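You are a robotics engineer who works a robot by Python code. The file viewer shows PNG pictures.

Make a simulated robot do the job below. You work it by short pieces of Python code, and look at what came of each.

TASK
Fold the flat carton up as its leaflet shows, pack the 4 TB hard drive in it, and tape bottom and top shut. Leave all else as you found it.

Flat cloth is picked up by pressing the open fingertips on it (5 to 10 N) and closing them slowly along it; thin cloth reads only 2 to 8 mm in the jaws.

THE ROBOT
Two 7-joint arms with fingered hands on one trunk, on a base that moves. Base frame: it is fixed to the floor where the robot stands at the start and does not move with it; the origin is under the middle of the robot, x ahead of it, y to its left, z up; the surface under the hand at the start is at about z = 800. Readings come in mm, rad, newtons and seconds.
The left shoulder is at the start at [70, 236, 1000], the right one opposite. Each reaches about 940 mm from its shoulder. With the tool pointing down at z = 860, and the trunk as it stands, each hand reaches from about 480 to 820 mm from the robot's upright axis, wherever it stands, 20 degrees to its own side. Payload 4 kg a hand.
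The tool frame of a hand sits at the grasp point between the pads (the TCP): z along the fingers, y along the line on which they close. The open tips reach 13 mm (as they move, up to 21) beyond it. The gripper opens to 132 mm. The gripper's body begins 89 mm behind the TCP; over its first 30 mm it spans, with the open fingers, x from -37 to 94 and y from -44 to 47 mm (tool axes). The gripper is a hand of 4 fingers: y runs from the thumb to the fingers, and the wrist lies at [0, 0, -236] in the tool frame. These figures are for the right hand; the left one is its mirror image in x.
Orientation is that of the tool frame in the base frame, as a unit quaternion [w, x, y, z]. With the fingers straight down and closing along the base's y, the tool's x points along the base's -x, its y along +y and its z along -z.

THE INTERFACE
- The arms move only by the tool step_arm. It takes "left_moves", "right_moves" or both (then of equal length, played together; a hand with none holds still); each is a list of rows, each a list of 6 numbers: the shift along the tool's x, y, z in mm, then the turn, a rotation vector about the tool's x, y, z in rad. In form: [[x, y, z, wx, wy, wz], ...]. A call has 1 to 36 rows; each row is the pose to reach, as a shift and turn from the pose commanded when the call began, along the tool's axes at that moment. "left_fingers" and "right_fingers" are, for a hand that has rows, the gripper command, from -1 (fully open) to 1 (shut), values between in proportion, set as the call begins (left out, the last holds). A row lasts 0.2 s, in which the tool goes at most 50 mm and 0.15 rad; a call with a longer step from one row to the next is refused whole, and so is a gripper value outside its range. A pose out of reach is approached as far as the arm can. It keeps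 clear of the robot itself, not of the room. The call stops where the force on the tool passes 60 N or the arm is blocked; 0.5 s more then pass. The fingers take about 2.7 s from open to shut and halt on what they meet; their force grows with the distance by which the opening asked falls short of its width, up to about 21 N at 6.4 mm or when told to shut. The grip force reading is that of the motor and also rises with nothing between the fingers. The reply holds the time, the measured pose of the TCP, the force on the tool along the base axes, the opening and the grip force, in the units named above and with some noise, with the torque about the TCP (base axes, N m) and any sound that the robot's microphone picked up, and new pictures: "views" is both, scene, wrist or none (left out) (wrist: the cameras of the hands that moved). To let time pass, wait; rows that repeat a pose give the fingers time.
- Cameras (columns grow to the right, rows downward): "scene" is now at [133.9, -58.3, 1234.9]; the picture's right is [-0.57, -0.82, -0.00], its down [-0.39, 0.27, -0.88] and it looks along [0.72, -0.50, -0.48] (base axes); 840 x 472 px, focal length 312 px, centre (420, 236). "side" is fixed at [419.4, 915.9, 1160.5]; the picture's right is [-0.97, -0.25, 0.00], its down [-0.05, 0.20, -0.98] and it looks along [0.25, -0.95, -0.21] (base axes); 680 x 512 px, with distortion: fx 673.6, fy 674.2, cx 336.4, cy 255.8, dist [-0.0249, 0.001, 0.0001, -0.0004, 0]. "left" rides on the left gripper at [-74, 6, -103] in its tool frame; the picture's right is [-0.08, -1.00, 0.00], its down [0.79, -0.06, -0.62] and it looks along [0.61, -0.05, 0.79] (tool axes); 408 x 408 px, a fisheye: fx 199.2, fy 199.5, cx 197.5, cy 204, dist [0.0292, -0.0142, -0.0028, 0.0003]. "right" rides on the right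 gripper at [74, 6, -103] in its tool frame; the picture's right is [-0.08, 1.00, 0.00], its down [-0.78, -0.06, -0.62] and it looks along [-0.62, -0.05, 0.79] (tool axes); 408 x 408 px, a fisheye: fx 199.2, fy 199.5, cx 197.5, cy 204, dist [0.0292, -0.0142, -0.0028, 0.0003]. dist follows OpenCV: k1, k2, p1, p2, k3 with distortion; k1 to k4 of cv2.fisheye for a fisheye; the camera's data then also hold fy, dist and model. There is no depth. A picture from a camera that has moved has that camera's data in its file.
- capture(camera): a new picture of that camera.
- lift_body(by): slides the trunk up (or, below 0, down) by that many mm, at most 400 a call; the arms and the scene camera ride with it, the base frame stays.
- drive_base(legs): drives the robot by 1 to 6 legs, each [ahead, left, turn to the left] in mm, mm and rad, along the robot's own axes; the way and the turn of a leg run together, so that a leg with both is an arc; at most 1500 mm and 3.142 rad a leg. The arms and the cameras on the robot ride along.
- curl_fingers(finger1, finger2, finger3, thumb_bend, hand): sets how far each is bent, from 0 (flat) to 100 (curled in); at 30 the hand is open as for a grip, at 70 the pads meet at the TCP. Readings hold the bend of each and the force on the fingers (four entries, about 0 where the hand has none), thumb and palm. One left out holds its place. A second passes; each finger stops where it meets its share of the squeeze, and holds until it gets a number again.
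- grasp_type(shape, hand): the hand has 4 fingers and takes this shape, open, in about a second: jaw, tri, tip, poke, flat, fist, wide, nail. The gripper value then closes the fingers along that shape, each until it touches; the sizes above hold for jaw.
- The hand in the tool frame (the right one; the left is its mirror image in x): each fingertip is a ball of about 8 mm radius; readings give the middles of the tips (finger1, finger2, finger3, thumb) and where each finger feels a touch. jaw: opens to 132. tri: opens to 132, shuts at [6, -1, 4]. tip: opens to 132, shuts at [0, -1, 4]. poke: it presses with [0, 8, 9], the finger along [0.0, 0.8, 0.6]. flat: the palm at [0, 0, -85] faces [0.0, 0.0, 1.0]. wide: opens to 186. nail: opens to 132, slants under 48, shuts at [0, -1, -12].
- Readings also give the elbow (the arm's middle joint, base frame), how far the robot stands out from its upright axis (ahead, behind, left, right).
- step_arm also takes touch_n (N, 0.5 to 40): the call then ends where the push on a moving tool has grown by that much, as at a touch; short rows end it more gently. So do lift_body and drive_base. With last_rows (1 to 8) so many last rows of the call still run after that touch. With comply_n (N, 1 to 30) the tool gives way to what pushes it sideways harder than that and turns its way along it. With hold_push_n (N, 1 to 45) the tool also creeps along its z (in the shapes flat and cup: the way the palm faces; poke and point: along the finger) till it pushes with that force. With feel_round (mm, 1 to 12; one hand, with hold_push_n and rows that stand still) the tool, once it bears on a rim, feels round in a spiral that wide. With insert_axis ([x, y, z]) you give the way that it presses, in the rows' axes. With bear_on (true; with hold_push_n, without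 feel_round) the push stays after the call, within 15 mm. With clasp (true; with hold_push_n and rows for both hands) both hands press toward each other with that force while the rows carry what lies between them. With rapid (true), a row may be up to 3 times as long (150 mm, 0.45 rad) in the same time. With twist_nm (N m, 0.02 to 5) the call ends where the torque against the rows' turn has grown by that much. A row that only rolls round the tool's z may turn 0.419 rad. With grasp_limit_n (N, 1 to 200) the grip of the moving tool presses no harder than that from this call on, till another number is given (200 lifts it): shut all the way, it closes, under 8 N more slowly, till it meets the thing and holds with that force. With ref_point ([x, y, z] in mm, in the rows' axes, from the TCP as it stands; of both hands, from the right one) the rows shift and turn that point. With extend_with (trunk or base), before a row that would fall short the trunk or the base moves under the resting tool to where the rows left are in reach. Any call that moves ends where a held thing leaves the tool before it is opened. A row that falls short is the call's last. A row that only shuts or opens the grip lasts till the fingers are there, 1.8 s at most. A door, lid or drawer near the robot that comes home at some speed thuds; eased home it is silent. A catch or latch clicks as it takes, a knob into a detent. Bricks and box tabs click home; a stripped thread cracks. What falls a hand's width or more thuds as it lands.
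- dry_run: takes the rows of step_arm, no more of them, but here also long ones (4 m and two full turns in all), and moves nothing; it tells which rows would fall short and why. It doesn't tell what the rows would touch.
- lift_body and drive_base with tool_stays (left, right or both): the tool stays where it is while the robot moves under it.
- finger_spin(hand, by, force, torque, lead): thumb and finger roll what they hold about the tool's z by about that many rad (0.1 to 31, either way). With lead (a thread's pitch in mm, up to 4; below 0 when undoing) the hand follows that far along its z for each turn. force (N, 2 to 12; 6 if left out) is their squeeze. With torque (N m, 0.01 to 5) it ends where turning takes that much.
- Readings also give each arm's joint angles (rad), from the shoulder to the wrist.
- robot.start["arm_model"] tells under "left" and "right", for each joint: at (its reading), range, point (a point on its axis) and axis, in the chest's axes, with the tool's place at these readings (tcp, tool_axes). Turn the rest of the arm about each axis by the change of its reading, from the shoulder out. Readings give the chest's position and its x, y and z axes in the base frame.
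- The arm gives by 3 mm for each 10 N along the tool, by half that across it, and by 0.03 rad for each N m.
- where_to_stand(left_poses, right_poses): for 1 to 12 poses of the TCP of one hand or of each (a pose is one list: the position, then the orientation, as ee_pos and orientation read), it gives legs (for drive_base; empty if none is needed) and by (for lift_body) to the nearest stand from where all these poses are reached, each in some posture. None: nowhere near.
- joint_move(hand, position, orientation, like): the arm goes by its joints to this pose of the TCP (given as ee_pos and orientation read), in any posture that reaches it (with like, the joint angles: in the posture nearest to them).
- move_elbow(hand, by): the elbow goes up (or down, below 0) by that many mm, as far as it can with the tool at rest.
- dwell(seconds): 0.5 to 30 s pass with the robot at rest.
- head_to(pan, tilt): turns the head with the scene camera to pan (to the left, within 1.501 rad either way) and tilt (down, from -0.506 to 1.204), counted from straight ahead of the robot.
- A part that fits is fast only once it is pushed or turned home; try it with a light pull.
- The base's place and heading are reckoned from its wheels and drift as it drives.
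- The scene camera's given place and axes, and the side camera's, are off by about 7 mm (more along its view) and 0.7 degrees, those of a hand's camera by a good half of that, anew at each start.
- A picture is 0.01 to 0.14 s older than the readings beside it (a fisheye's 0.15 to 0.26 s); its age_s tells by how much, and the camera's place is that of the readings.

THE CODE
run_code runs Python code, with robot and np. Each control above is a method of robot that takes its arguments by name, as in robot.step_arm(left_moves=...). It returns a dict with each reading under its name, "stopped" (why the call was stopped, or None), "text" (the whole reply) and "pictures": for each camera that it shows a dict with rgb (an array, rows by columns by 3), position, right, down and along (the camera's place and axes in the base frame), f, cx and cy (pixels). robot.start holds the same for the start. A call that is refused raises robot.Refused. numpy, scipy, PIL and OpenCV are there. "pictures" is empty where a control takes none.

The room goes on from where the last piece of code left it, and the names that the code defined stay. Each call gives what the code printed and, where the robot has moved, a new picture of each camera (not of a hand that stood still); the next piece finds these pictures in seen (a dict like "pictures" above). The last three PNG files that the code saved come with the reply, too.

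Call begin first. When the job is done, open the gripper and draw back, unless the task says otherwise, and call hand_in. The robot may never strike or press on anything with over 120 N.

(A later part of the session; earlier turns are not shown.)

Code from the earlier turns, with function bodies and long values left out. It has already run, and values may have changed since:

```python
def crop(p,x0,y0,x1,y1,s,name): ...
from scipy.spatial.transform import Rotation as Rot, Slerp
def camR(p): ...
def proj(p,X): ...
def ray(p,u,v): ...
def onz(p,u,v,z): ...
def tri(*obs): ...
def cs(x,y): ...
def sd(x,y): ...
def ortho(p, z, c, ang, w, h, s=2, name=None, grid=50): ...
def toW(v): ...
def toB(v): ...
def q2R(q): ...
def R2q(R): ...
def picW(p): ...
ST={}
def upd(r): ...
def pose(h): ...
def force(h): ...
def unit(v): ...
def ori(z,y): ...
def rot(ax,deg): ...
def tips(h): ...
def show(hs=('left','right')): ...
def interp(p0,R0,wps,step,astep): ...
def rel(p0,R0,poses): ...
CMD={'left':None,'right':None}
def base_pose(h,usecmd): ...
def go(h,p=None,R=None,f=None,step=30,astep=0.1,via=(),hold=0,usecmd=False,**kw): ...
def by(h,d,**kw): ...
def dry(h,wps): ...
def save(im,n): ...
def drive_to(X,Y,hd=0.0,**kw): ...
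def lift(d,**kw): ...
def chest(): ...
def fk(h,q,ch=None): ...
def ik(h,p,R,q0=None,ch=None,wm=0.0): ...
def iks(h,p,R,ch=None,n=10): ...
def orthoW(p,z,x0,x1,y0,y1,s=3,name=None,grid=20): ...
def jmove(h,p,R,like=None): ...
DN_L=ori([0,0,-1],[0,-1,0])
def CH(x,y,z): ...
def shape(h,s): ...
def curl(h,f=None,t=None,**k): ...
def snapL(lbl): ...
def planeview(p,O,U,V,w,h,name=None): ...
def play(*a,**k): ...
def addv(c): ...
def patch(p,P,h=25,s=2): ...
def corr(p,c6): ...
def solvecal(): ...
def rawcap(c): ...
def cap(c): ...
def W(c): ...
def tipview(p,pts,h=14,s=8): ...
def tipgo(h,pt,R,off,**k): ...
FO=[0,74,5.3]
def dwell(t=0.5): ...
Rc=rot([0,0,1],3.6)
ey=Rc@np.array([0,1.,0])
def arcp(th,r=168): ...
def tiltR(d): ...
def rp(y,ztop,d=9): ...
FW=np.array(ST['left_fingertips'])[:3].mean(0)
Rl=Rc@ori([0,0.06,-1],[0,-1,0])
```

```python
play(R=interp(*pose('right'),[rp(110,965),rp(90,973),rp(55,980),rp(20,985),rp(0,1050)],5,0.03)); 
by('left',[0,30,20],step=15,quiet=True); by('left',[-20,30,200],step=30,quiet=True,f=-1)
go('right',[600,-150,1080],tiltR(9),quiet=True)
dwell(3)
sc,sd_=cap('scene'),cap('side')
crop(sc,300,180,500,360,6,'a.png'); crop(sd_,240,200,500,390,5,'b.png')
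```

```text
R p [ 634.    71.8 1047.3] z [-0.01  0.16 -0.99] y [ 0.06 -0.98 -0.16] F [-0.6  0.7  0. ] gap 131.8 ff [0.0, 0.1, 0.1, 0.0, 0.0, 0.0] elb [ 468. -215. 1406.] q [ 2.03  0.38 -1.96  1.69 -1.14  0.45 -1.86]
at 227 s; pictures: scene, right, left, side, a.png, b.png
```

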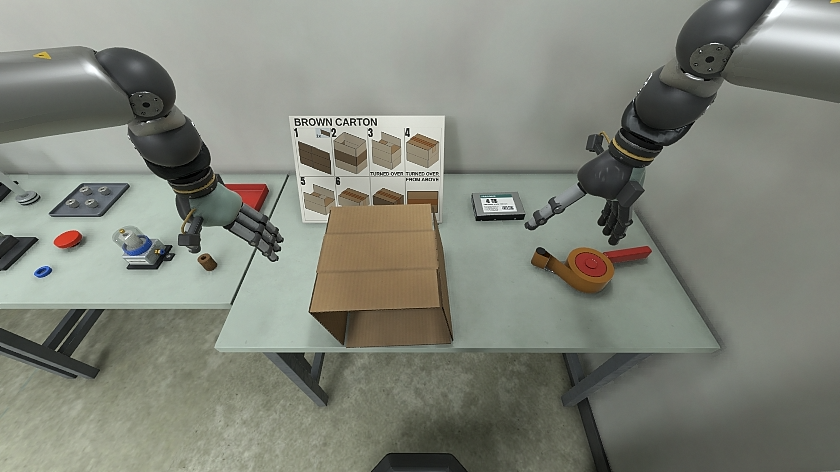

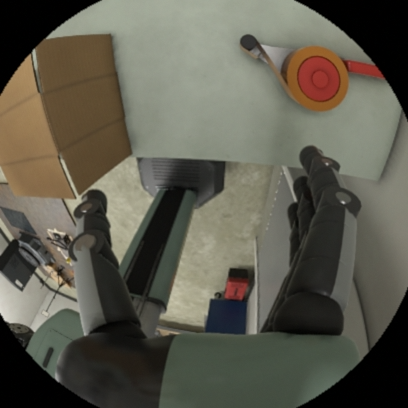

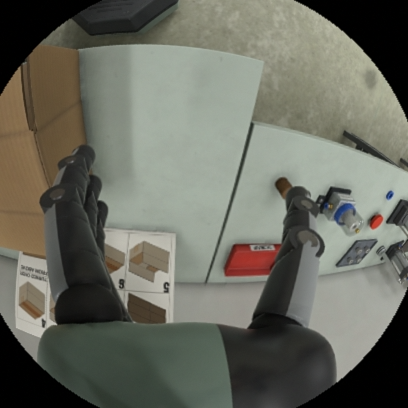

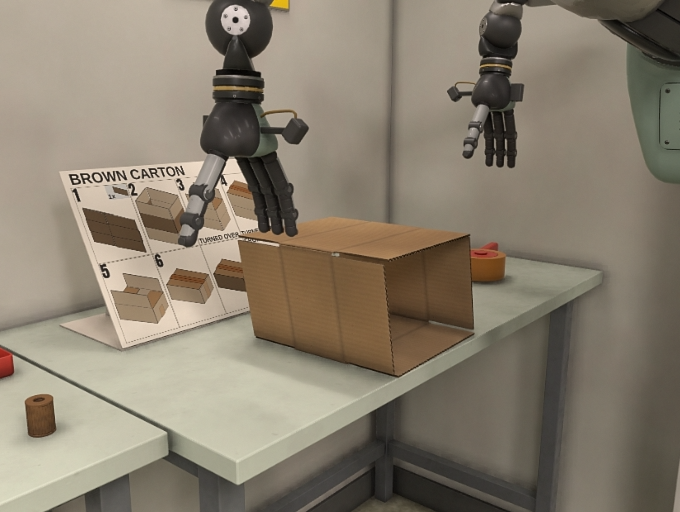

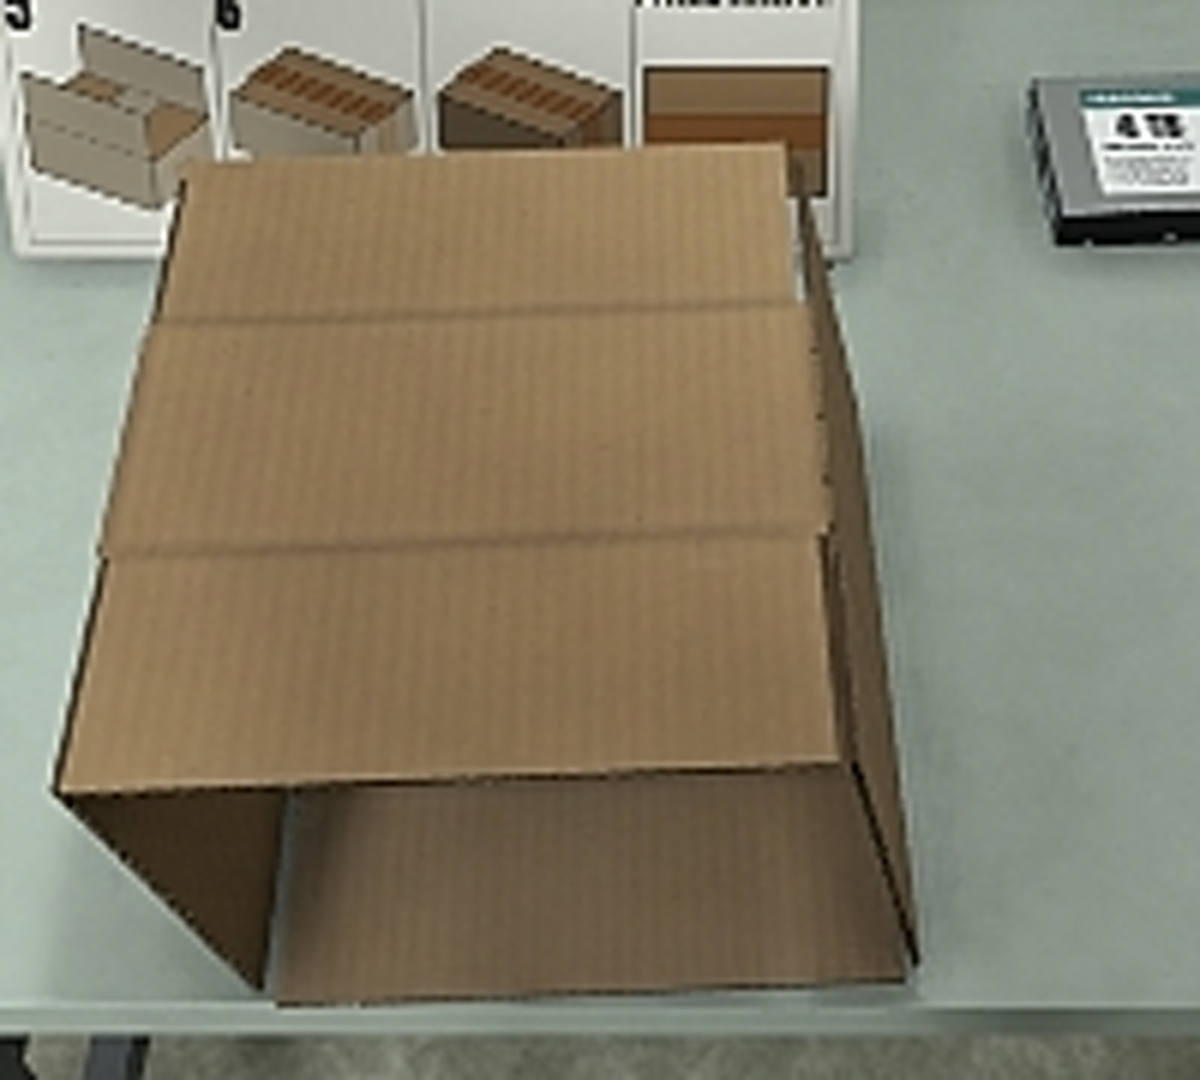

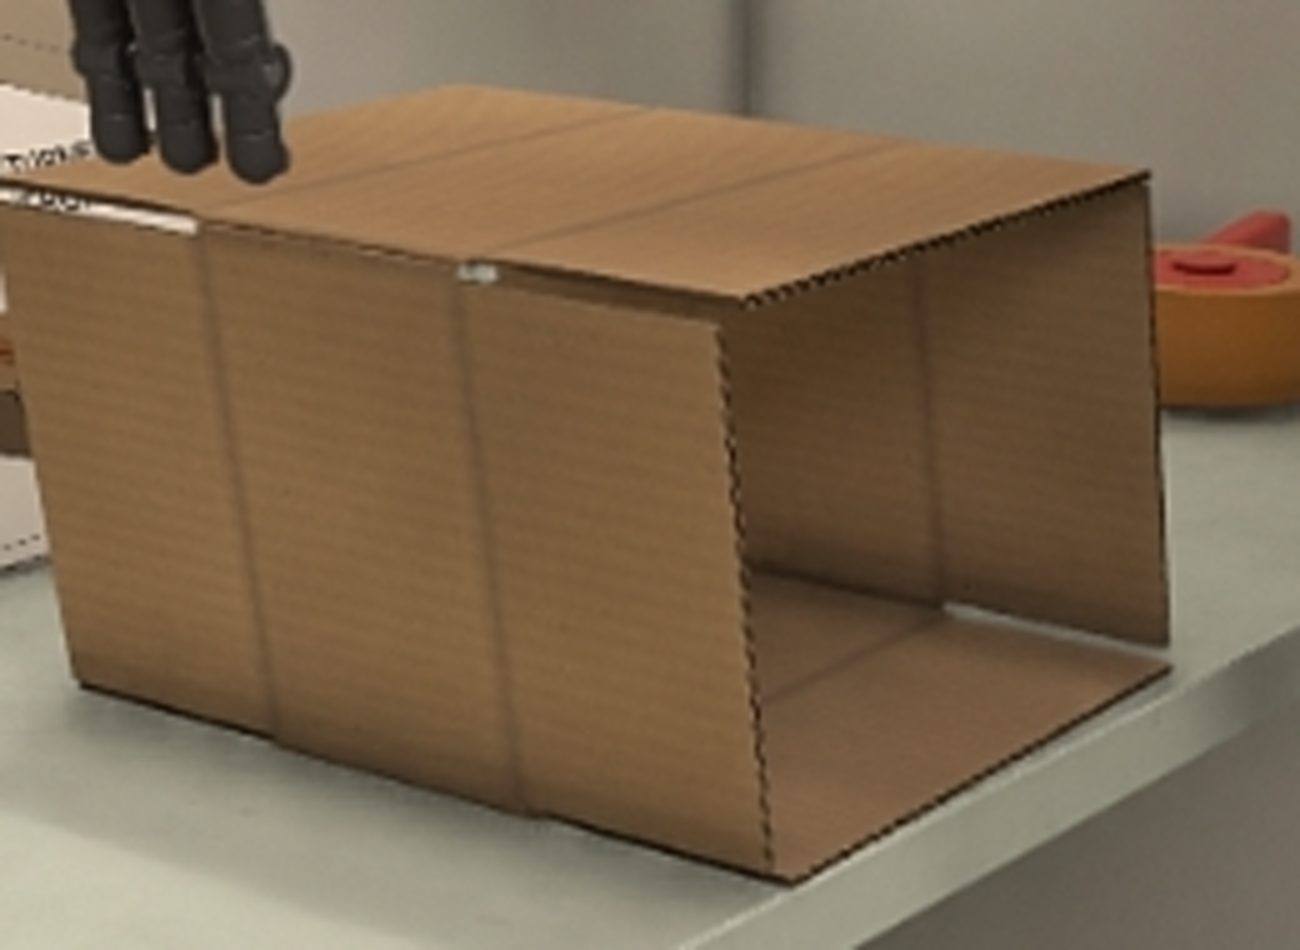

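```python
def cp(p,x0,y0,s): return lambda x,y:(p,x0+(x+.5)/s-.5,y0+(y+.5)/s-.5)
A=cp(sc,300,180,6); B=cp(sd_,240,200,5)
pts={'BL':((277,1005),(793,882)),'BR':((906,979),(1171,668)),'TL':((62,792),(745,299)),'TR':((838,760),(1150,174)),'TRfar':((784,143),(455,84)),'TLfar':((188,163),(-5,177)),
'minL_bot':((262,988),(772,868)),'minR_bot':((917,964),(1169,646)),'crease_nearL':((103,553),(480,258)),'crease_nearR':((828,529),(905,141)),'crease_farL':((155,322),(205,217)),'crease_farR':((808,301),(655,107))}
Q={}
for n,(a,b) in pts.items():
    Q[n],e=tri(A(*a),B(*b)); print(n,Q[n],e,'c',(Q[n]@Rc))
```

```text
BL [487.01 284.66 802.17] [1.0, 1.0] c [503.92 253.52 802.17]
BR [498.37  50.57 801.34] [0.4, 0.4] c [500.57  19.18 801.34]
TL [484.32 318.09 973.16] [0.6, 0.6] c [503.34 287.05 973.16]
TR [496.95  83.92 972.06] [0.2, 0.2] c [501.24  52.55 972.06]
TRfar [770.47  96.74 973.17] [0.4, 0.4] c [775.03  48.17 973.17]
TLfar [754.73 332.32 974.52] [0.3, 0.3] c [774.11 284.27 974.52]
minL_bot [491.01 289.87 807.06] [0.5, 0.5] c [508.24 258.47 807.06]
minR_bot [501.63  46.7  807.31] [0.3, 0.3] c [503.57  15.11 807.31]
crease_nearL [569.22 324.27 973.85] [0.6, 0.6] c [588.46 287.89 973.85]
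crease_nearR [585.06  85.02 971.51] [1.9, 1.9] c [589.24  48.11 971.51]
crease_farL [670.82 327.89 973.11] [1.4, 1.4] c [690.08 285.12 973.11]
crease_farR [685.84  89.13 972.87] [0.8, 0.8] c [690.08  45.89 972.87]
at 227 s; pictures: none, as the robot has not moved
```

```python
def C(x,y,z): return Rc@np.array([x,y,z],float)
go('right',[620,-120,1050],ori([0,0,-1],[-1,0,0]),astep=0.14,quiet=True)
Rr=Rc@ori([0,-0.06,-1],[0,1,0])
go('right',[640,-100,960],Rr,astep=0.14,quiet=True)
curl('right',0,0); dwell(1.0); FWr=np.array(ST['right_fingertips'])[:3].mean(0); print(FWr)
tipgo('right',C(639,2,816),Rr,FWr,step=20,quiet=True)
by('right',[0,0,-10],step=1,touch_n=2,quiet=True); by('right',[0,0,1.5],quiet=True); print(tips('right'))
def tiltL(d): return Rc@ori([0,-np.sin(np.radians(d)),-np.cos(np.radians(d))],[0,1,0])
def lp(y,ztop,d=9):
    R=tiltL(d); return (C(639,y,ztop-16.5)-R@FO,R)
go('left',[600,330,1080],ori([0,0,-1],[-1,0,0]),astep=0.14,quiet=True)
go('left',*lp(308,1050),astep=0.14,quiet=True)
go('left',*lp(308,975),step=15,hold=2); print(tips('left')@Rc)
```

```text
[  0.27 103.4  -13.5 ]
STOPPED: stopped in row 1 (right hand): the held thing left the tool; the commanded pose is now the measured one
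[[ 615.19   42.87  809.59]
 [ 638.3    46.41  809.58]
 [ 660.68   46.03  808.77]
 [ 652.04 -152.56  814.14]]
L p [620.4 275.6 974.8] z [ 0.01 -0.16 -0.99] y [-0.06  0.99 -0.16] F [ 0.  -0.8  0. ] gap 131.4 ff [0.1, 0.0, 0.1, 0.1, 0.3, 0.1] elb [ 441.  532. 1391.] q [ 2.02  0.6  -2.19  1.85 -0.98  0.3  -1.84]
[[659.19 309.63 957.08]
 [636.39 308.51 957.97]
 [612.89 308.43 957.78]
 [636.89 160.4  982.32]]
at 248 s; pictures: scene, right, left, side
```

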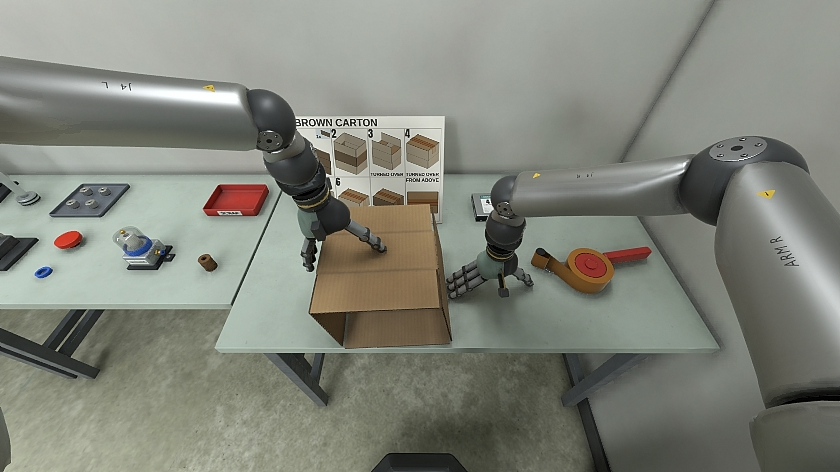

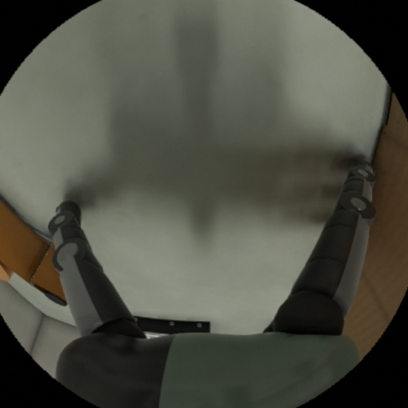

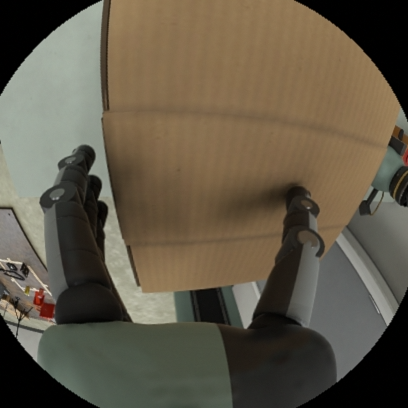

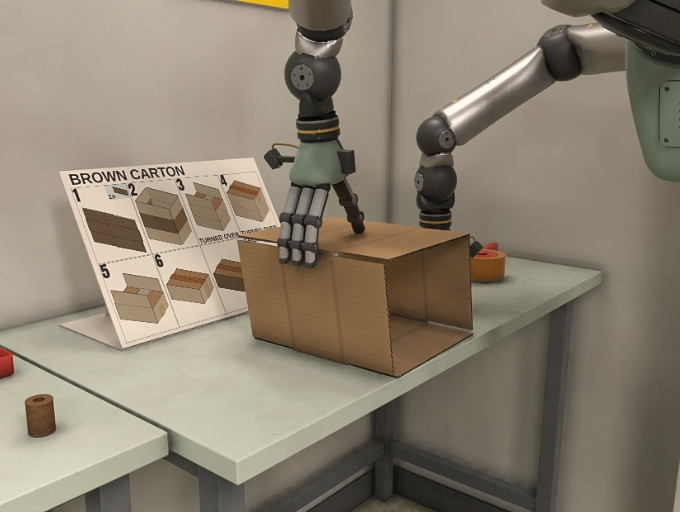

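```python
play(L=interp(*CMD['left'],[lp(265,976),lp(247,975)],4,0.03)+[lp(247,975)]*3,usecmd=True,touch_n=8); show('right'); print(tips('left')@Rc)
dwell(1.5)
play(L=interp(*pose('left'),[lp(250,982),lp(310,984)],5,0.03)+[lp(310,984)]*3,quiet=True)
def skewpic():
    sc=cap('scene'); save(np.vstack([orthoW(sc,973,470,520,0,340,4,grid=10),orthoW(sc,802,470,520,0,340,4,grid=10)]),'a.png')
skewpic()
```

```text
L p [624.3 213.9 975.6] z [ 0.01 -0.15 -0.99] y [-0.06  0.99 -0.15] F [-0.8 -0.2  0.6] gap 131.4 ff [0.0, 0.0, 0.0, 0.0, 0.4, 0.1] elb [ 466.  485. 1391.] q [ 1.98  0.45 -2.12  1.79 -0.98  0.31 -1.74]
R p [645.2 -60.3 800.8] z [ 0.01 -0.05 -1.  ] y [-0.07  1.   -0.05] F [ 0.3 -0.5  0. ] gap 184.7 ff [0.0, 0.2, 0.0, 0.0, 0.1, 0.0] elb [ 487. -228. 1266.] q [ 1.6   0.42 -2.16  1.49 -1.04  0.04  1.01]
[[659.84 247.7  958.3 ]
 [637.03 246.77 959.2 ]
 [613.53 246.89 959.02]
 [636.21  98.78 983.05]]
at 257 s; pictures: scene, left, side, a.png
```

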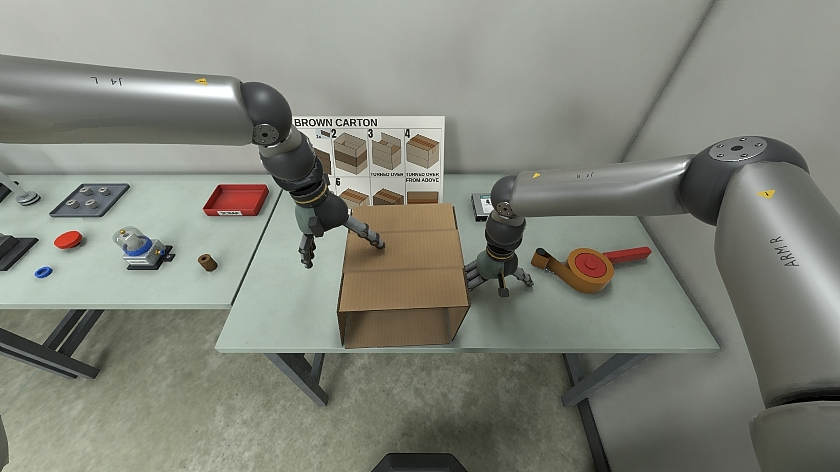

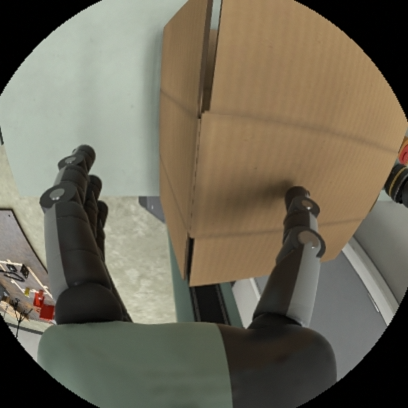

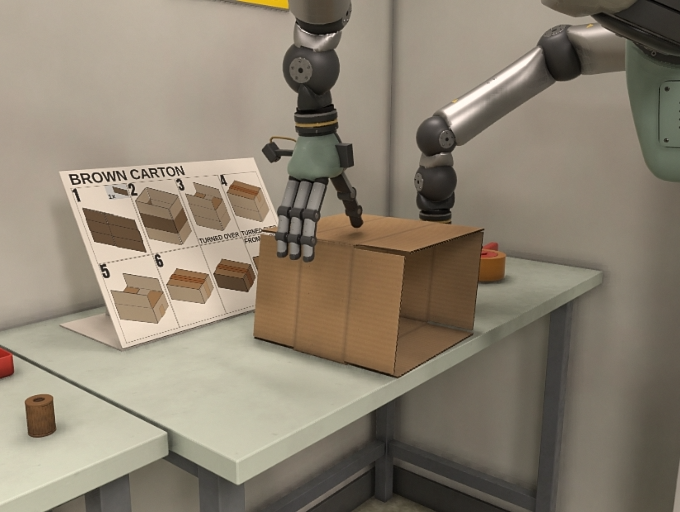

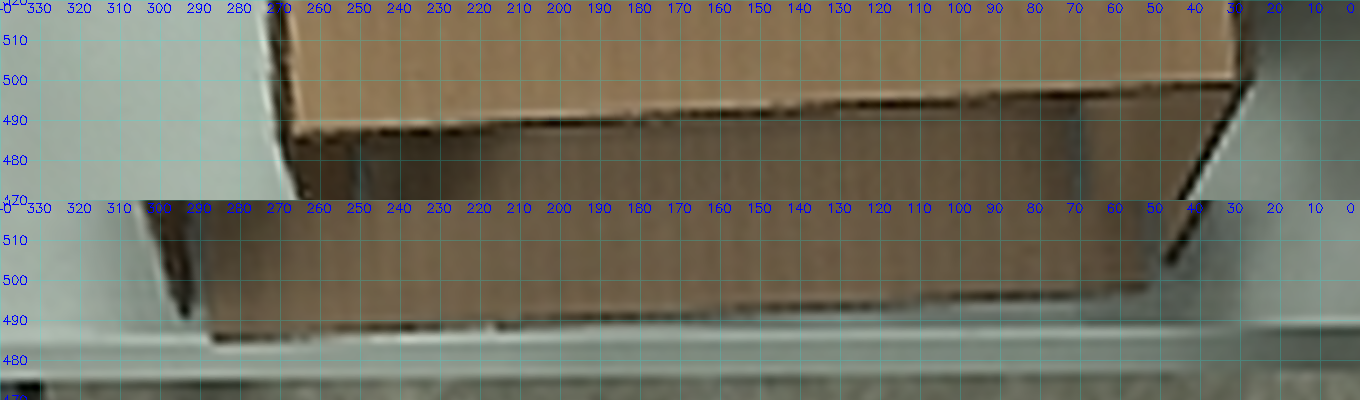

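```python
by('left',[0,30,60],step=20,quiet=True)
by('right',[0,-10,40],step=20,quiet=True); by('right',[0,-20,120],step=30,quiet=True,f=-1)
RHr=Rc@ori([0,1,0],[0,0,1]); RHl=Rc@ori([0,-1,0],[0,0,1])
def chk(h,p,R,q0=None):
    q,e,m=ik(h,np.array(p,float),R,q0,wm=3); P=fk(h,q)[2]; print(h,'q',q,'err',round(e,1),'m',round(m,2),'elb',P[3].round(0),'j5',P[4].round(0),'j6',P[5].round(0)); return q
qn=[0.6,0.99,-1.13,1.6,-0.34,0.55,0.7]
chk('right',C(639,0,917),RHr,qn); chk('left',C(639,275,917),RHl,qn)
Ry=rot(ey,90)
chk('right',C(639,0,990),Ry@RHr,qn); chk('left',C(639,275,990),Ry@RHl,qn)
print(Ry@np.array([-1,0,0]))
dry('right',[(C(639,-60,1000),Rc@ori([0,1,-1],[0,0,1])),(C(639,-40,950),RHr),(C(639,0,917),RHr)])
dry('left',[(C(620,330,1060),Rc@ori([0,0,-1],[-1,0,0])),(C(620,330,1060),Rc@DN_L),(C(639,330,1000),Rc@ori([0,-1,-1],[0,0,1])),(C(639,320,950),RHl),(C(639,275,917),RHl)])
```

```text
right q [ 0.85  0.72 -1.28  1.17 -0.61  1.13  0.5 ] err 0.0 m 0.86 elb [ 380. -317. 1097.] j5 [ 621. -231.  979.] j6 [ 653. -196.  917.]
left q [ 0.72  0.94 -1.16  1.25 -0.57  1.18  0.5 ] err 0.0 m 0.83 elb [ 322.  623. 1109.] j5 [569. 578. 981.] j6 [606. 550. 917.]
right q [ 0.79  0.78 -0.99  1.35 -0.83  0.99  2.07] err 0.0 m 0.63 elb [ 364. -335. 1101.] j5 [ 624. -241. 1047.] j6 [ 653. -196.  990.]
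left q [ 0.61  0.98 -0.82  1.42 -0.82  1.05  2.06] err 0.0 m 0.64 elb [ 301.  637. 1113.] j5 [ 571.  587. 1050.] j6 [606. 550. 990.]
[-0.    0.06  1.  ]
every row is in reach
right fingertips at the last pose, as now bent (base frame): [[576.0, -219.0, 992.0], [597.0, -228.0, 992.0], [619.0, -236.0, 992.0], [597.0, -229.0, 842.0]]
left hand would fall short: row 5, 6, 7 (row 5: joint 3, 7 at its end (1 is at the shoulder); short by 23.0 mm and 2.234 rad; another posture of the arm reaches the last pose; with extend_with the robot looks for a place from which the rows are in reach)
left fingertips at the last pose, as now bent (base frame): [[672.0, 26.0, 992.0], [693.0, 18.0, 991.0], [715.0, 9.0, 991.0], [693.0, 20.0, 842.0]]
at 261 s; pictures: scene, right, left, side
```

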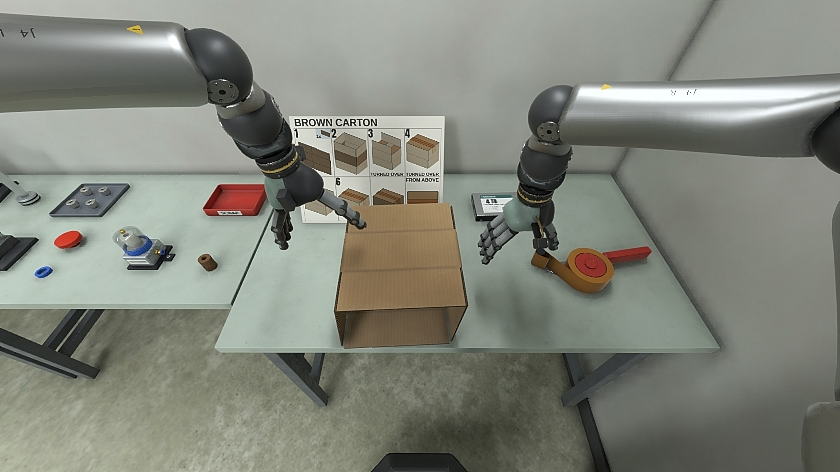

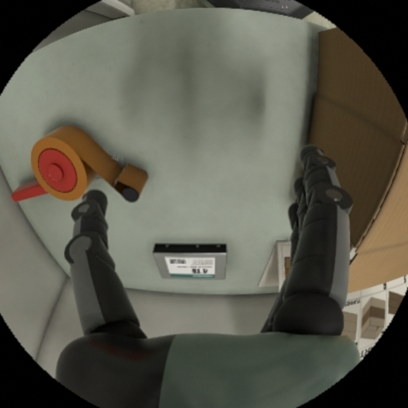

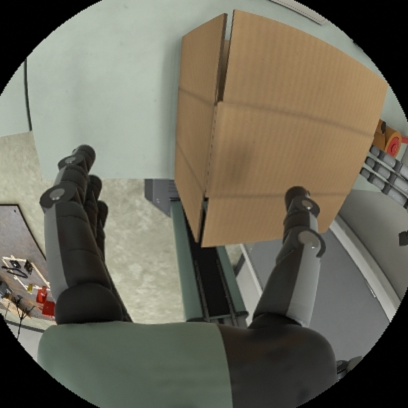

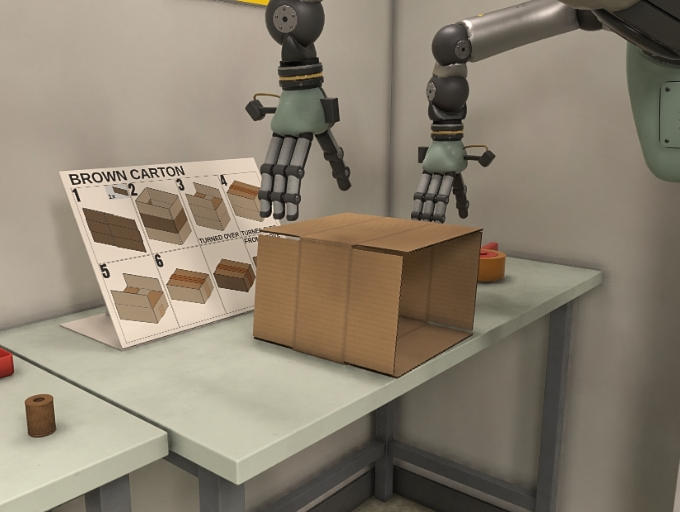

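```python
go('left',C(620,330,1060),Rc@ori([0,0,-1],[-1,0,0]),astep=0.14,quiet=True)
go('left',C(620,330,1060),Rc@DN_L,astep=0.14,quiet=True,f=-0.06)
go('left',C(639,300,917),RHl,via=[(C(639,330,1000),Rc@ori([0,-1,-1],[0,0,1])),(C(639,320,950),RHl)],hold=2)
go('right',C(639,-40,925),RHr,via=[(C(639,-60,1000),Rc@ori([0,1,-1],[0,0,1])),(C(639,-45,960),RHr)],f=-0.06,hold=2)
print(ST['left_fingertips'],ST['right_fingertips'])
skewpic()
```

```text
L p [620.3 341.1 915.8] z [ 0.06 -1.   -0.  ] y [-0. -0.  1.] F [ 0.5 -0.4  0. ] gap 69.9 ff [0.1, 0.1, 0.0, 0.0, 0.0, 0.1] elb [ 329.  633. 1138.] q [ 0.91  1.   -1.66  1.25  0.28  1.27  1.11]
R p [640.7   1.4 925.5] z [-0.07  1.    0.  ] y [-0. -0.  1.] F [-0.1  0.6  0.8] gap 70.5 ff [0.0, 0.0, 0.0, 0.0, 0.1, 0.0] elb [ 374. -344. 1125.] q [ 0.96  0.82 -1.55  1.22 -0.15  1.23  0.83]
[[-23.2, 42.5, 5.4], [-0.2, 42.9, 6.1], [23.2, 43.6, 5.5], [0.0, -43.2, 4.1]] [[23.3, 42.6, 5.5], [0.6, 41.9, 4.9], [-22.4, 42.8, 4.9], [-0.4, -45.6, 4.3]]
at 276 s; pictures: scene, right, left, side, a.png
```

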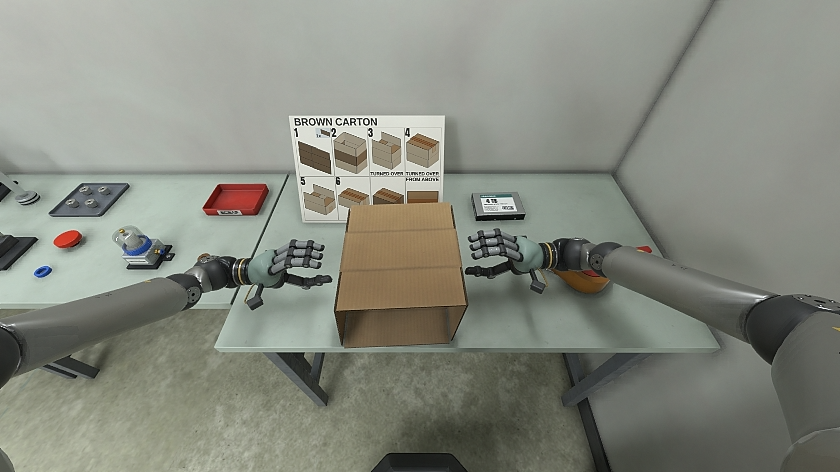

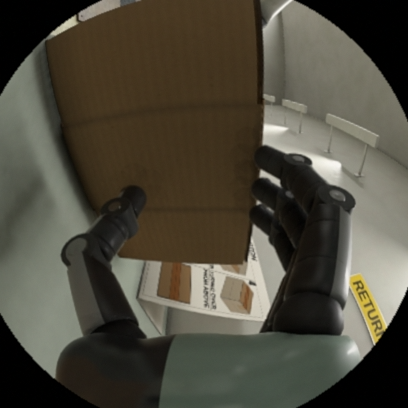

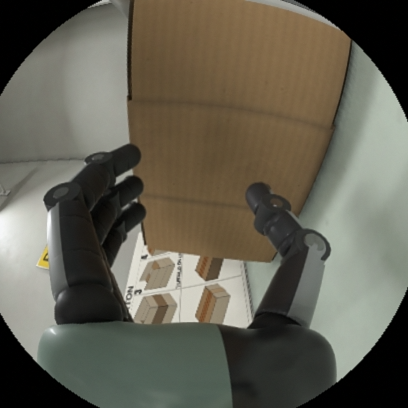

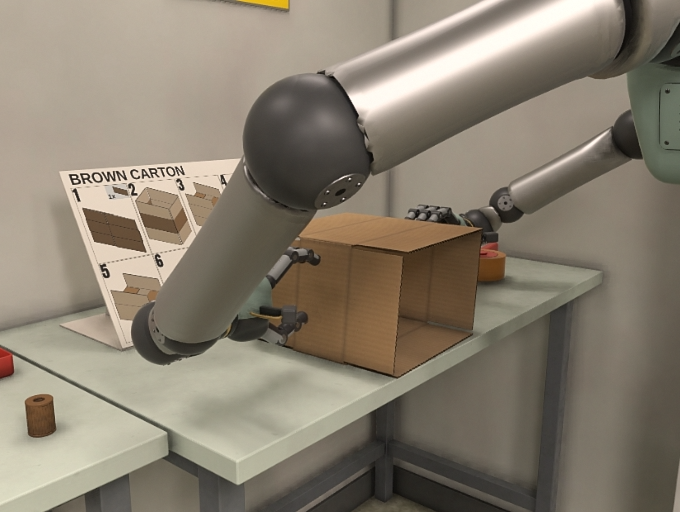

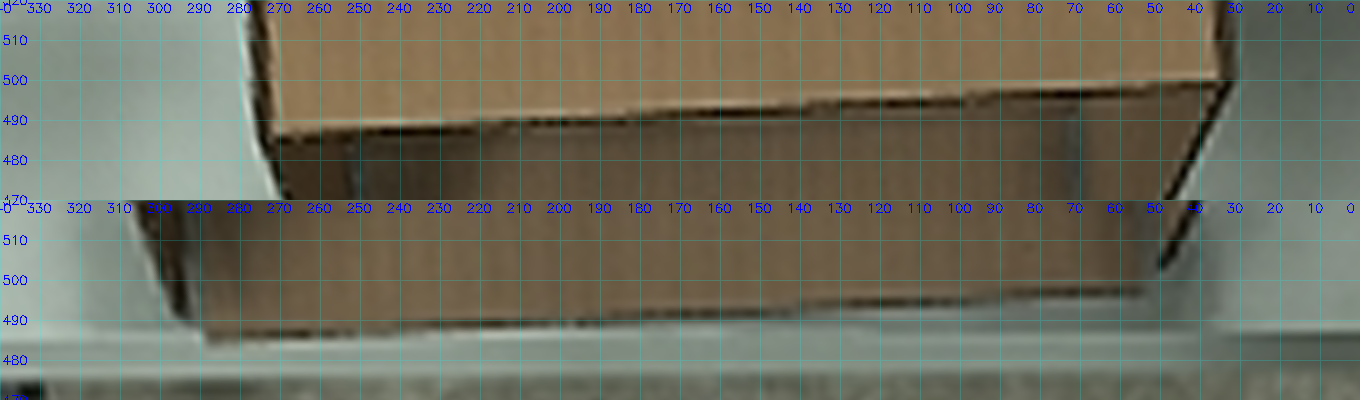

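```python
def both(Lw,Rw,step=20,astep=0.08,hold=0,usecmd=False,**kw):
    # Lw,Rw: equally long lists of waypoints
    l0=base_pose('left',usecmd); r0=base_pose('right',usecmd); L=[];R=[]
    for a,b in zip(Lw,Rw):
        n=max(len(interp(*l0,[a],step,astep)),len(interp(*r0,[b],step,astep)))
        for (p0,R0),(p1,R1),out in((l0,a,L),(r0,b,R)):
            rv=Rot.from_matrix(R0.T@R1).as_rotvec()
            out+=[(p0+(np.array(p1)-p0)*i/n,R0@Rot.from_rotvec(rv*i/n).as_matrix()) for i in range(1,n+1)]
        l0=(np.array(a[0],float),a[1]); r0=(np.array(b[0],float),b[1])
    return play(L=L+[L[-1]]*hold,R=R+[R[-1]]*hold,usecmd=usecmd,**kw)
both([(C(638,282,917),RHl)],[(C(638,-22,917),RHr)],step=6,quiet=True)
both([(C(638,277,917),RHl),(C(638,268,917),RHl)],[(C(638,-2,917),RHr),(C(638,10,917),RHr)],step=1.5,touch_n=4,hold=2)
dwell(.5); show(); print(tips('left')@Rc); print(tips('right')@Rc)
skewpic()
```

```text
L p [619.4 316.2 916.9] z [ 0.06 -1.    0.  ] y [0. 0. 1.] F [ 0.6  0.2 -0.4] gap 70.2 ff [0.8, 0.1, 0.0, 0.1, 0.1, 0.0] elb [ 333.  633. 1140.] q [ 0.92  0.99 -1.67  1.31  0.27  1.2   1.09]
R p [635.7  40.1 916.9] z [-0.06  1.    0.  ] y [ 0. -0.  1.] F [ 0.5 -1.2  0.8] gap 70.9 ff [0.0, 0.1, 0.8, 0.0, 0.0, 0.0] elb [ 379. -333. 1112.] q [ 0.93  0.78 -1.52  1.25 -0.15  1.14  0.83]
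STOPPED: stopped in row 19 (left hand): the force on the tool changed by as much as was asked; the commanded pose now lies on the row's line, as far along as the tool got
L p [619.5 316.2 916.9] z [ 0.06 -1.    0.  ] y [0. 0. 1.] F [-0.6  0.6 -0.2] gap 70.2 ff [0.8, 0.1, 0.1, 0.0, 0.1, 0.0] elb [ 330.  631. 1138.] q [ 0.92  0.99 -1.67  1.31  0.27  1.2   1.09]
R p [635.8  40.  916.9] z [-0.06  1.    0.  ] y [ 0. -0.  1.] F [-0.1 -0.  -0.6] gap 70.9 ff [0.0, 0.0, 0.5, 0.1, 0.0, 0.0] elb [ 378. -336. 1114.] q [ 0.93  0.78 -1.52  1.25 -0.15  1.14  0.83]
[[615.02 271.26 959.43]
 [638.02 270.6  959.8 ]
 [661.42 271.25 960.47]
 [638.09 272.58 873.7 ]]
[[613.79   5.49 959.54]
 [637.58   4.46 960.22]
 [659.49   4.65 959.7 ]
 [637.41   4.53 871.32]]
at 282 s; pictures: scene, right, left, side, a.png
```

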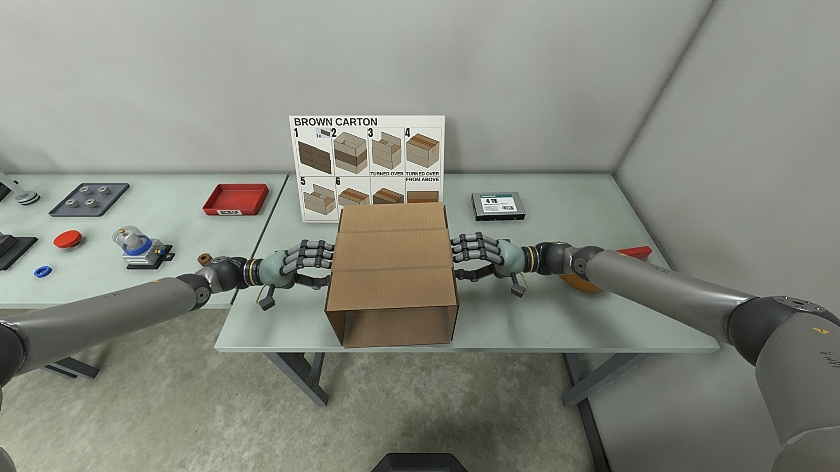

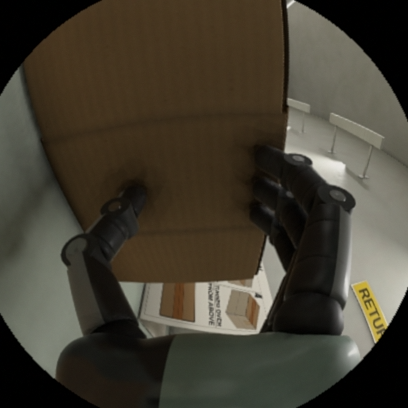

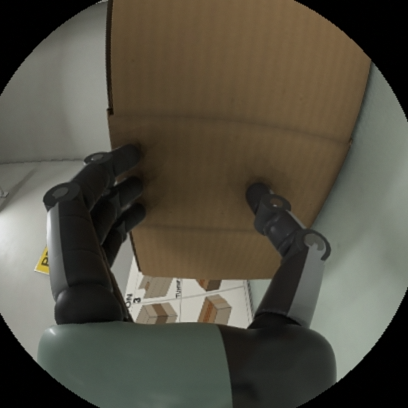

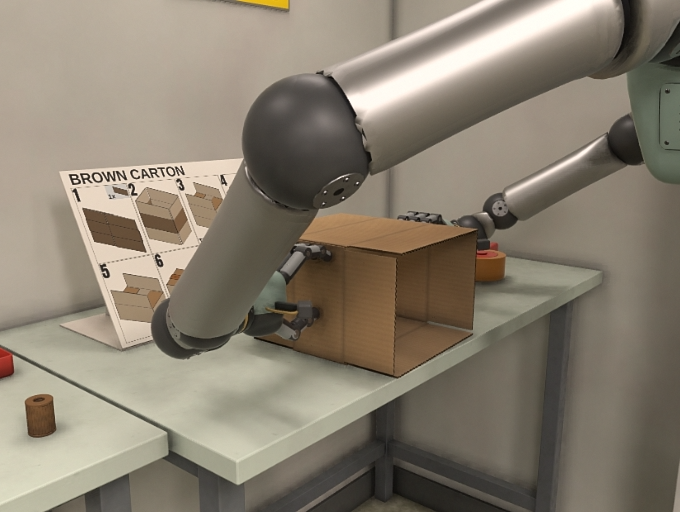

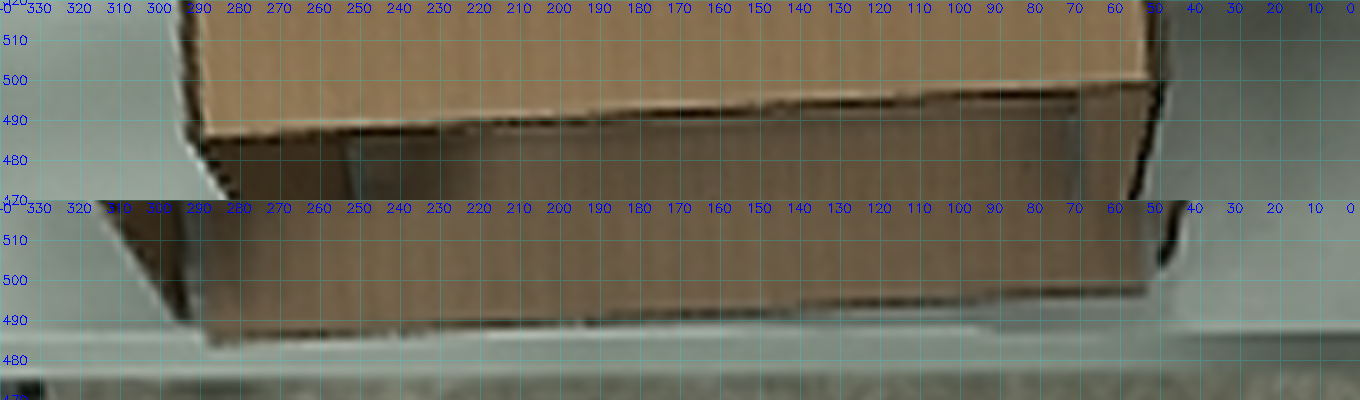

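```python
yl,yr=273.0,2.5
both([(C(638,yl,917),RHl)],[(C(638,yr,917),RHr)],step=1,hold=4)
both([(C(638,yl,935),RHl)],[(C(638,yr,935),RHr)],step=4,hold=3,usecmd=True)
```

```text
L p [620.1 313.2 916.1] z [ 0.07 -1.    0.  ] y [0. 0. 1.] F [-0.7  4.6  0.6] gap 69.6 ff [2.3, 1.5, 1.9, 0.0, 0.0, 0.1] elb [ 334.  631. 1138.] q [ 0.91  0.99 -1.66  1.31  0.27  1.19  1.09]
R p [638.6  38.8 916. ] z [-0.06  1.   -0.  ] y [0. 0. 1.] F [ 0.9 -5.8  0. ] gap 70.9 ff [0.0, 2.8, 2.9, 0.0, 0.0, 0.1] elb [ 381. -333. 1116.] q [ 0.94  0.77 -1.53  1.24 -0.15  1.15  0.83]
L p [619.6 314.1 933.7] z [ 0.07 -1.    0.01] y [-0.    0.01  1.  ] F [-0.5  6.  -0.7] gap 69.9 ff [2.3, 2.8, 1.2, 0.0, 0.1, 0.1] elb [ 326.  640. 1150.] q [ 0.94  1.02 -1.66  1.36  0.25  1.18  1.09]
R p [639.   39.2 934.4] z [-0.06  1.   -0.  ] y [0. 0. 1.] F [ 0.7 -6.7 -0.7] gap 71.4 ff [0.0, 4.9, 1.1, 0.1, 0.2, 0.0] elb [ 376. -340. 1123.] q [ 0.95  0.8  -1.51  1.3  -0.17  1.12  0.84]
at 286 s; pictures: scene, right, left, side
```

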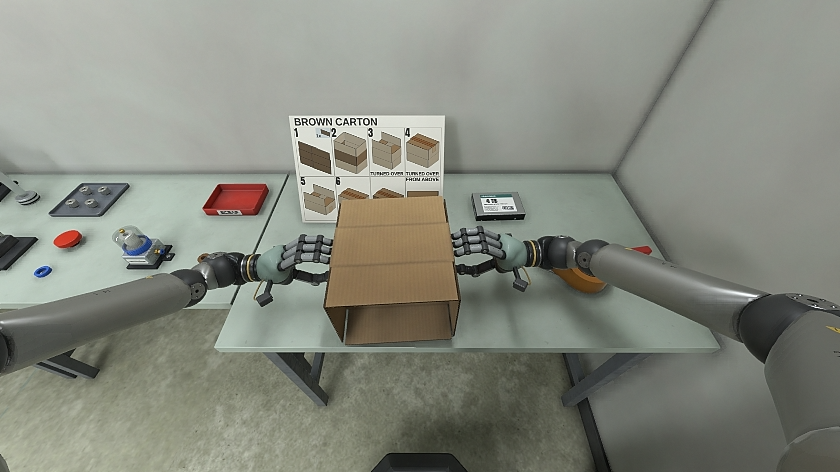

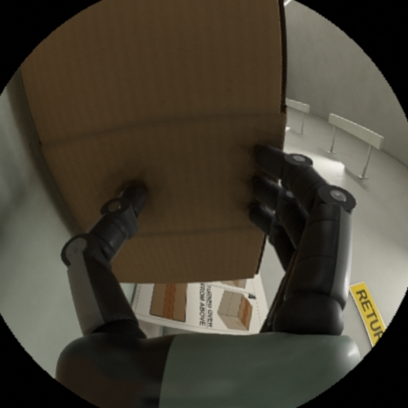

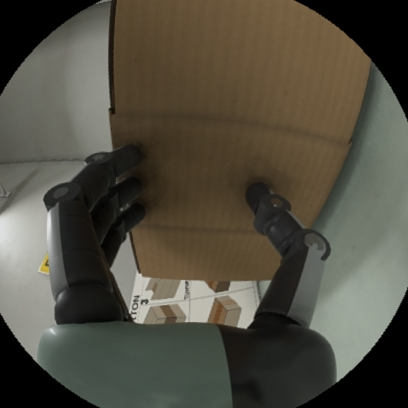

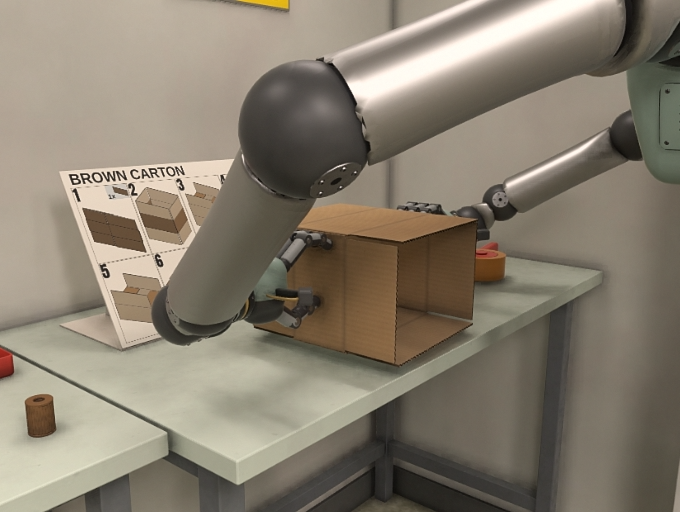

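```python
RHr2=Rc@ori([0,1,0.03],[0,0,1]); RHl2=Rc@ori([0,-1,0.03],[0,0,1])
yl,yr=272.0,3.5
both([(C(638,yl,937),RHl2)],[(C(638,yr,937),RHr2)],step=1,hold=3,usecmd=True)
def clp(x,z,a): 
    Q=rot(ey,a); return [(C(x,yl,z),Q@RHl2)],[(C(x,yr,z),Q@RHr2)]
both(*clp(638,1005,0),step=10,hold=1,usecmd=True)
both(*clp(645,1005,45),step=10,astep=0.06,hold=3,usecmd=True)
```

```text
L p [619.2 314.7 935.8] z [ 0.07 -1.    0.02] y [-0.    0.02  1.  ] F [-0.9  6.3 -0.2] gap 70.3 ff [0.0, 0.7, 0.4, 0.1, 5.7, 0.0] elb [ 327.  638. 1147.] q [ 0.93  1.02 -1.65  1.36  0.26  1.18  1.1 ]
R p [638.6  41.5 936.8] z [-0.07  1.    0.01] y [ 0.   -0.01  1.  ] F [ 1.2 -7.4 -0.7] gap 69.4 ff [0.1, 0.3, 0.6, 0.0, 5.8, 0.0] elb [ 377. -337. 1118.] q [ 0.95  0.79 -1.5   1.29 -0.17  1.13  0.85]
L p [ 619.7  314.7 1003.5] z [ 0.07 -1.    0.01] y [-0.    0.01  1.  ] F [-0.6  7.9 -0.3] gap 69.7 ff [0.3, 0.0, 0.0, 0.1, 8.1, 0.0] elb [ 312.  660. 1183.] q [ 1.04  1.14 -1.63  1.54  0.17  1.12  1.13]
R p [ 638.    39.4 1003.6] z [-0.07  1.    0.01] y [ 0.   -0.01  1.  ] F [ 1.3 -8.8 -1.1] gap 69.8 ff [0.1, 0.0, 0.3, 0.1, 8.0, 0.0] elb [ 368. -363. 1144.] q [ 1.    0.89 -1.43  1.47 -0.22  1.05  0.92]
L p [ 625.3  314.9 1003.8] z [ 0.08 -1.    0.01] y [0.7  0.06 0.71] F [-1.2  7.1 -0.9] gap 70.6 ff [0.1, 0.1, 0.1, 0.0, 7.7, 0.0] elb [ 304.  660. 1172.] q [ 0.94  1.13 -1.46  1.53  0.01  1.11  1.83]
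R p [ 645.7   40.  1003.9] z [-0.05  1.    0.  ] y [0.71 0.03 0.71] F [ 0.7 -6.9 -0.1] gap 69.9 ff [0.1, 0.2, 0.1, 0.0, 7.6, 0.0] elb [ 365. -357. 1127.] q [ 0.9   0.86 -1.22  1.44 -0.47  1.02  1.55]
at 293 s; pictures: scene, right, left, side
```

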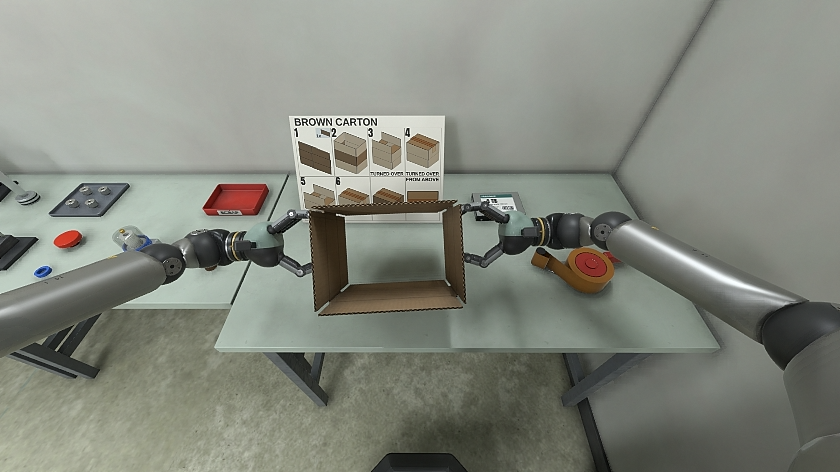

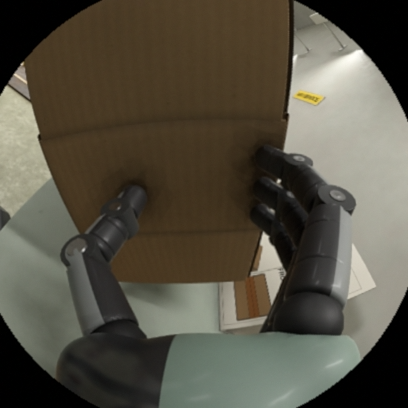

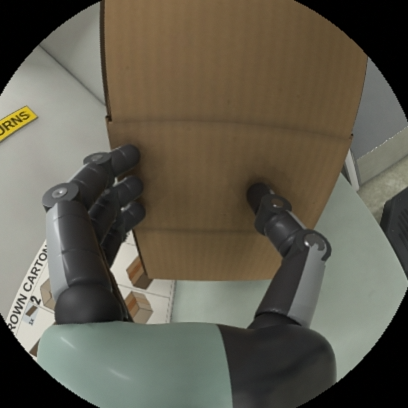

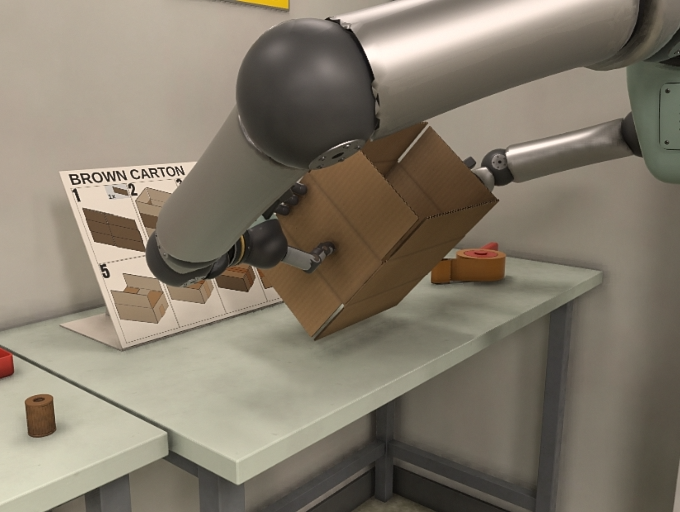

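```python
RHr2=Rc@ori([0,1,0.012],[0,0,1]); RHl2=Rc@ori([0,-1,0.012],[0,0,1]); yl,yr=271.5,4.0
both(*clp(645,1005,45),step=10,astep=0.06,hold=3,usecmd=True)
both(*clp(665,1005,90),step=10,astep=0.06,hold=1,usecmd=True)
both(*clp(665,960,90),step=10,astep=0.06,hold=3,usecmd=True)
crop(cap('side'),200,110,520,390,4,'a.png')
```

```text
L p [ 625.5  314.7 1004.1] z [ 0.07 -1.    0.01] y [0.7  0.06 0.71] F [ 0.4 10.   0. ] gap 69.6 ff [3.4, 1.2, 0.0, 0.0, 4.2, 0.1] elb [ 305.  658. 1171.] q [ 0.95  1.13 -1.47  1.53 -0.    1.12  1.82]
R p [ 645.3   40.9 1004.7] z [-0.06  1.    0.  ] y [0.71 0.04 0.71] F [ 0.2 -8.6 -0.3] gap 69.9 ff [2.1, 1.9, 0.3, 0.0, 4.4, 0.0] elb [ 369. -355. 1129.] q [ 0.92  0.85 -1.23  1.43 -0.48  1.03  1.55]
L p [ 647.2  318.1 1004.7] z [ 0.08 -1.    0.  ] y [1.   0.08 0.  ] F [-0.7  9.4 -1. ] gap 69.9 ff [2.9, 0.0, 0.5, 0.1, 5.7, 0.0] elb [ 312.  648. 1156.] q [ 0.87  1.07 -1.26  1.44 -0.26  1.13  2.45]
R p [ 665.3   42.  1004.2] z [-0.06  1.   -0.01] y [1.   0.06 0.  ] F [-0.3 -8.8 -1.2] gap 70.4 ff [3.3, 0.0, 0.0, 0.1, 5.5, 0.0] elb [ 382. -336. 1119.] q [ 0.91  0.77 -1.12  1.31 -0.71  1.02  2.18]
L p [647.2 316.  959.1] z [ 0.08 -1.    0.  ] y [1.   0.08 0.  ] F [-1.1  7.3 -0.8] gap 69.2 ff [1.3, 0.3, 2.9, 0.0, 3.2, 0.0] elb [ 325.  632. 1137.] q [ 0.84  1.   -1.31  1.33 -0.26  1.18  2.38]
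R p [665.5  41.6 958.2] z [-0.05  1.   -0.01] y [1.   0.05 0.  ] F [ 0.5 -6.5 -0.4] gap 70.0 ff [4.1, 0.1, 0.0, 0.1, 3.5, 0.0] elb [ 388. -320. 1107.] q [ 0.9   0.72 -1.19  1.2  -0.7   1.08  2.1 ]
at 300 s; pictures: scene, right, left, side, a.png
```

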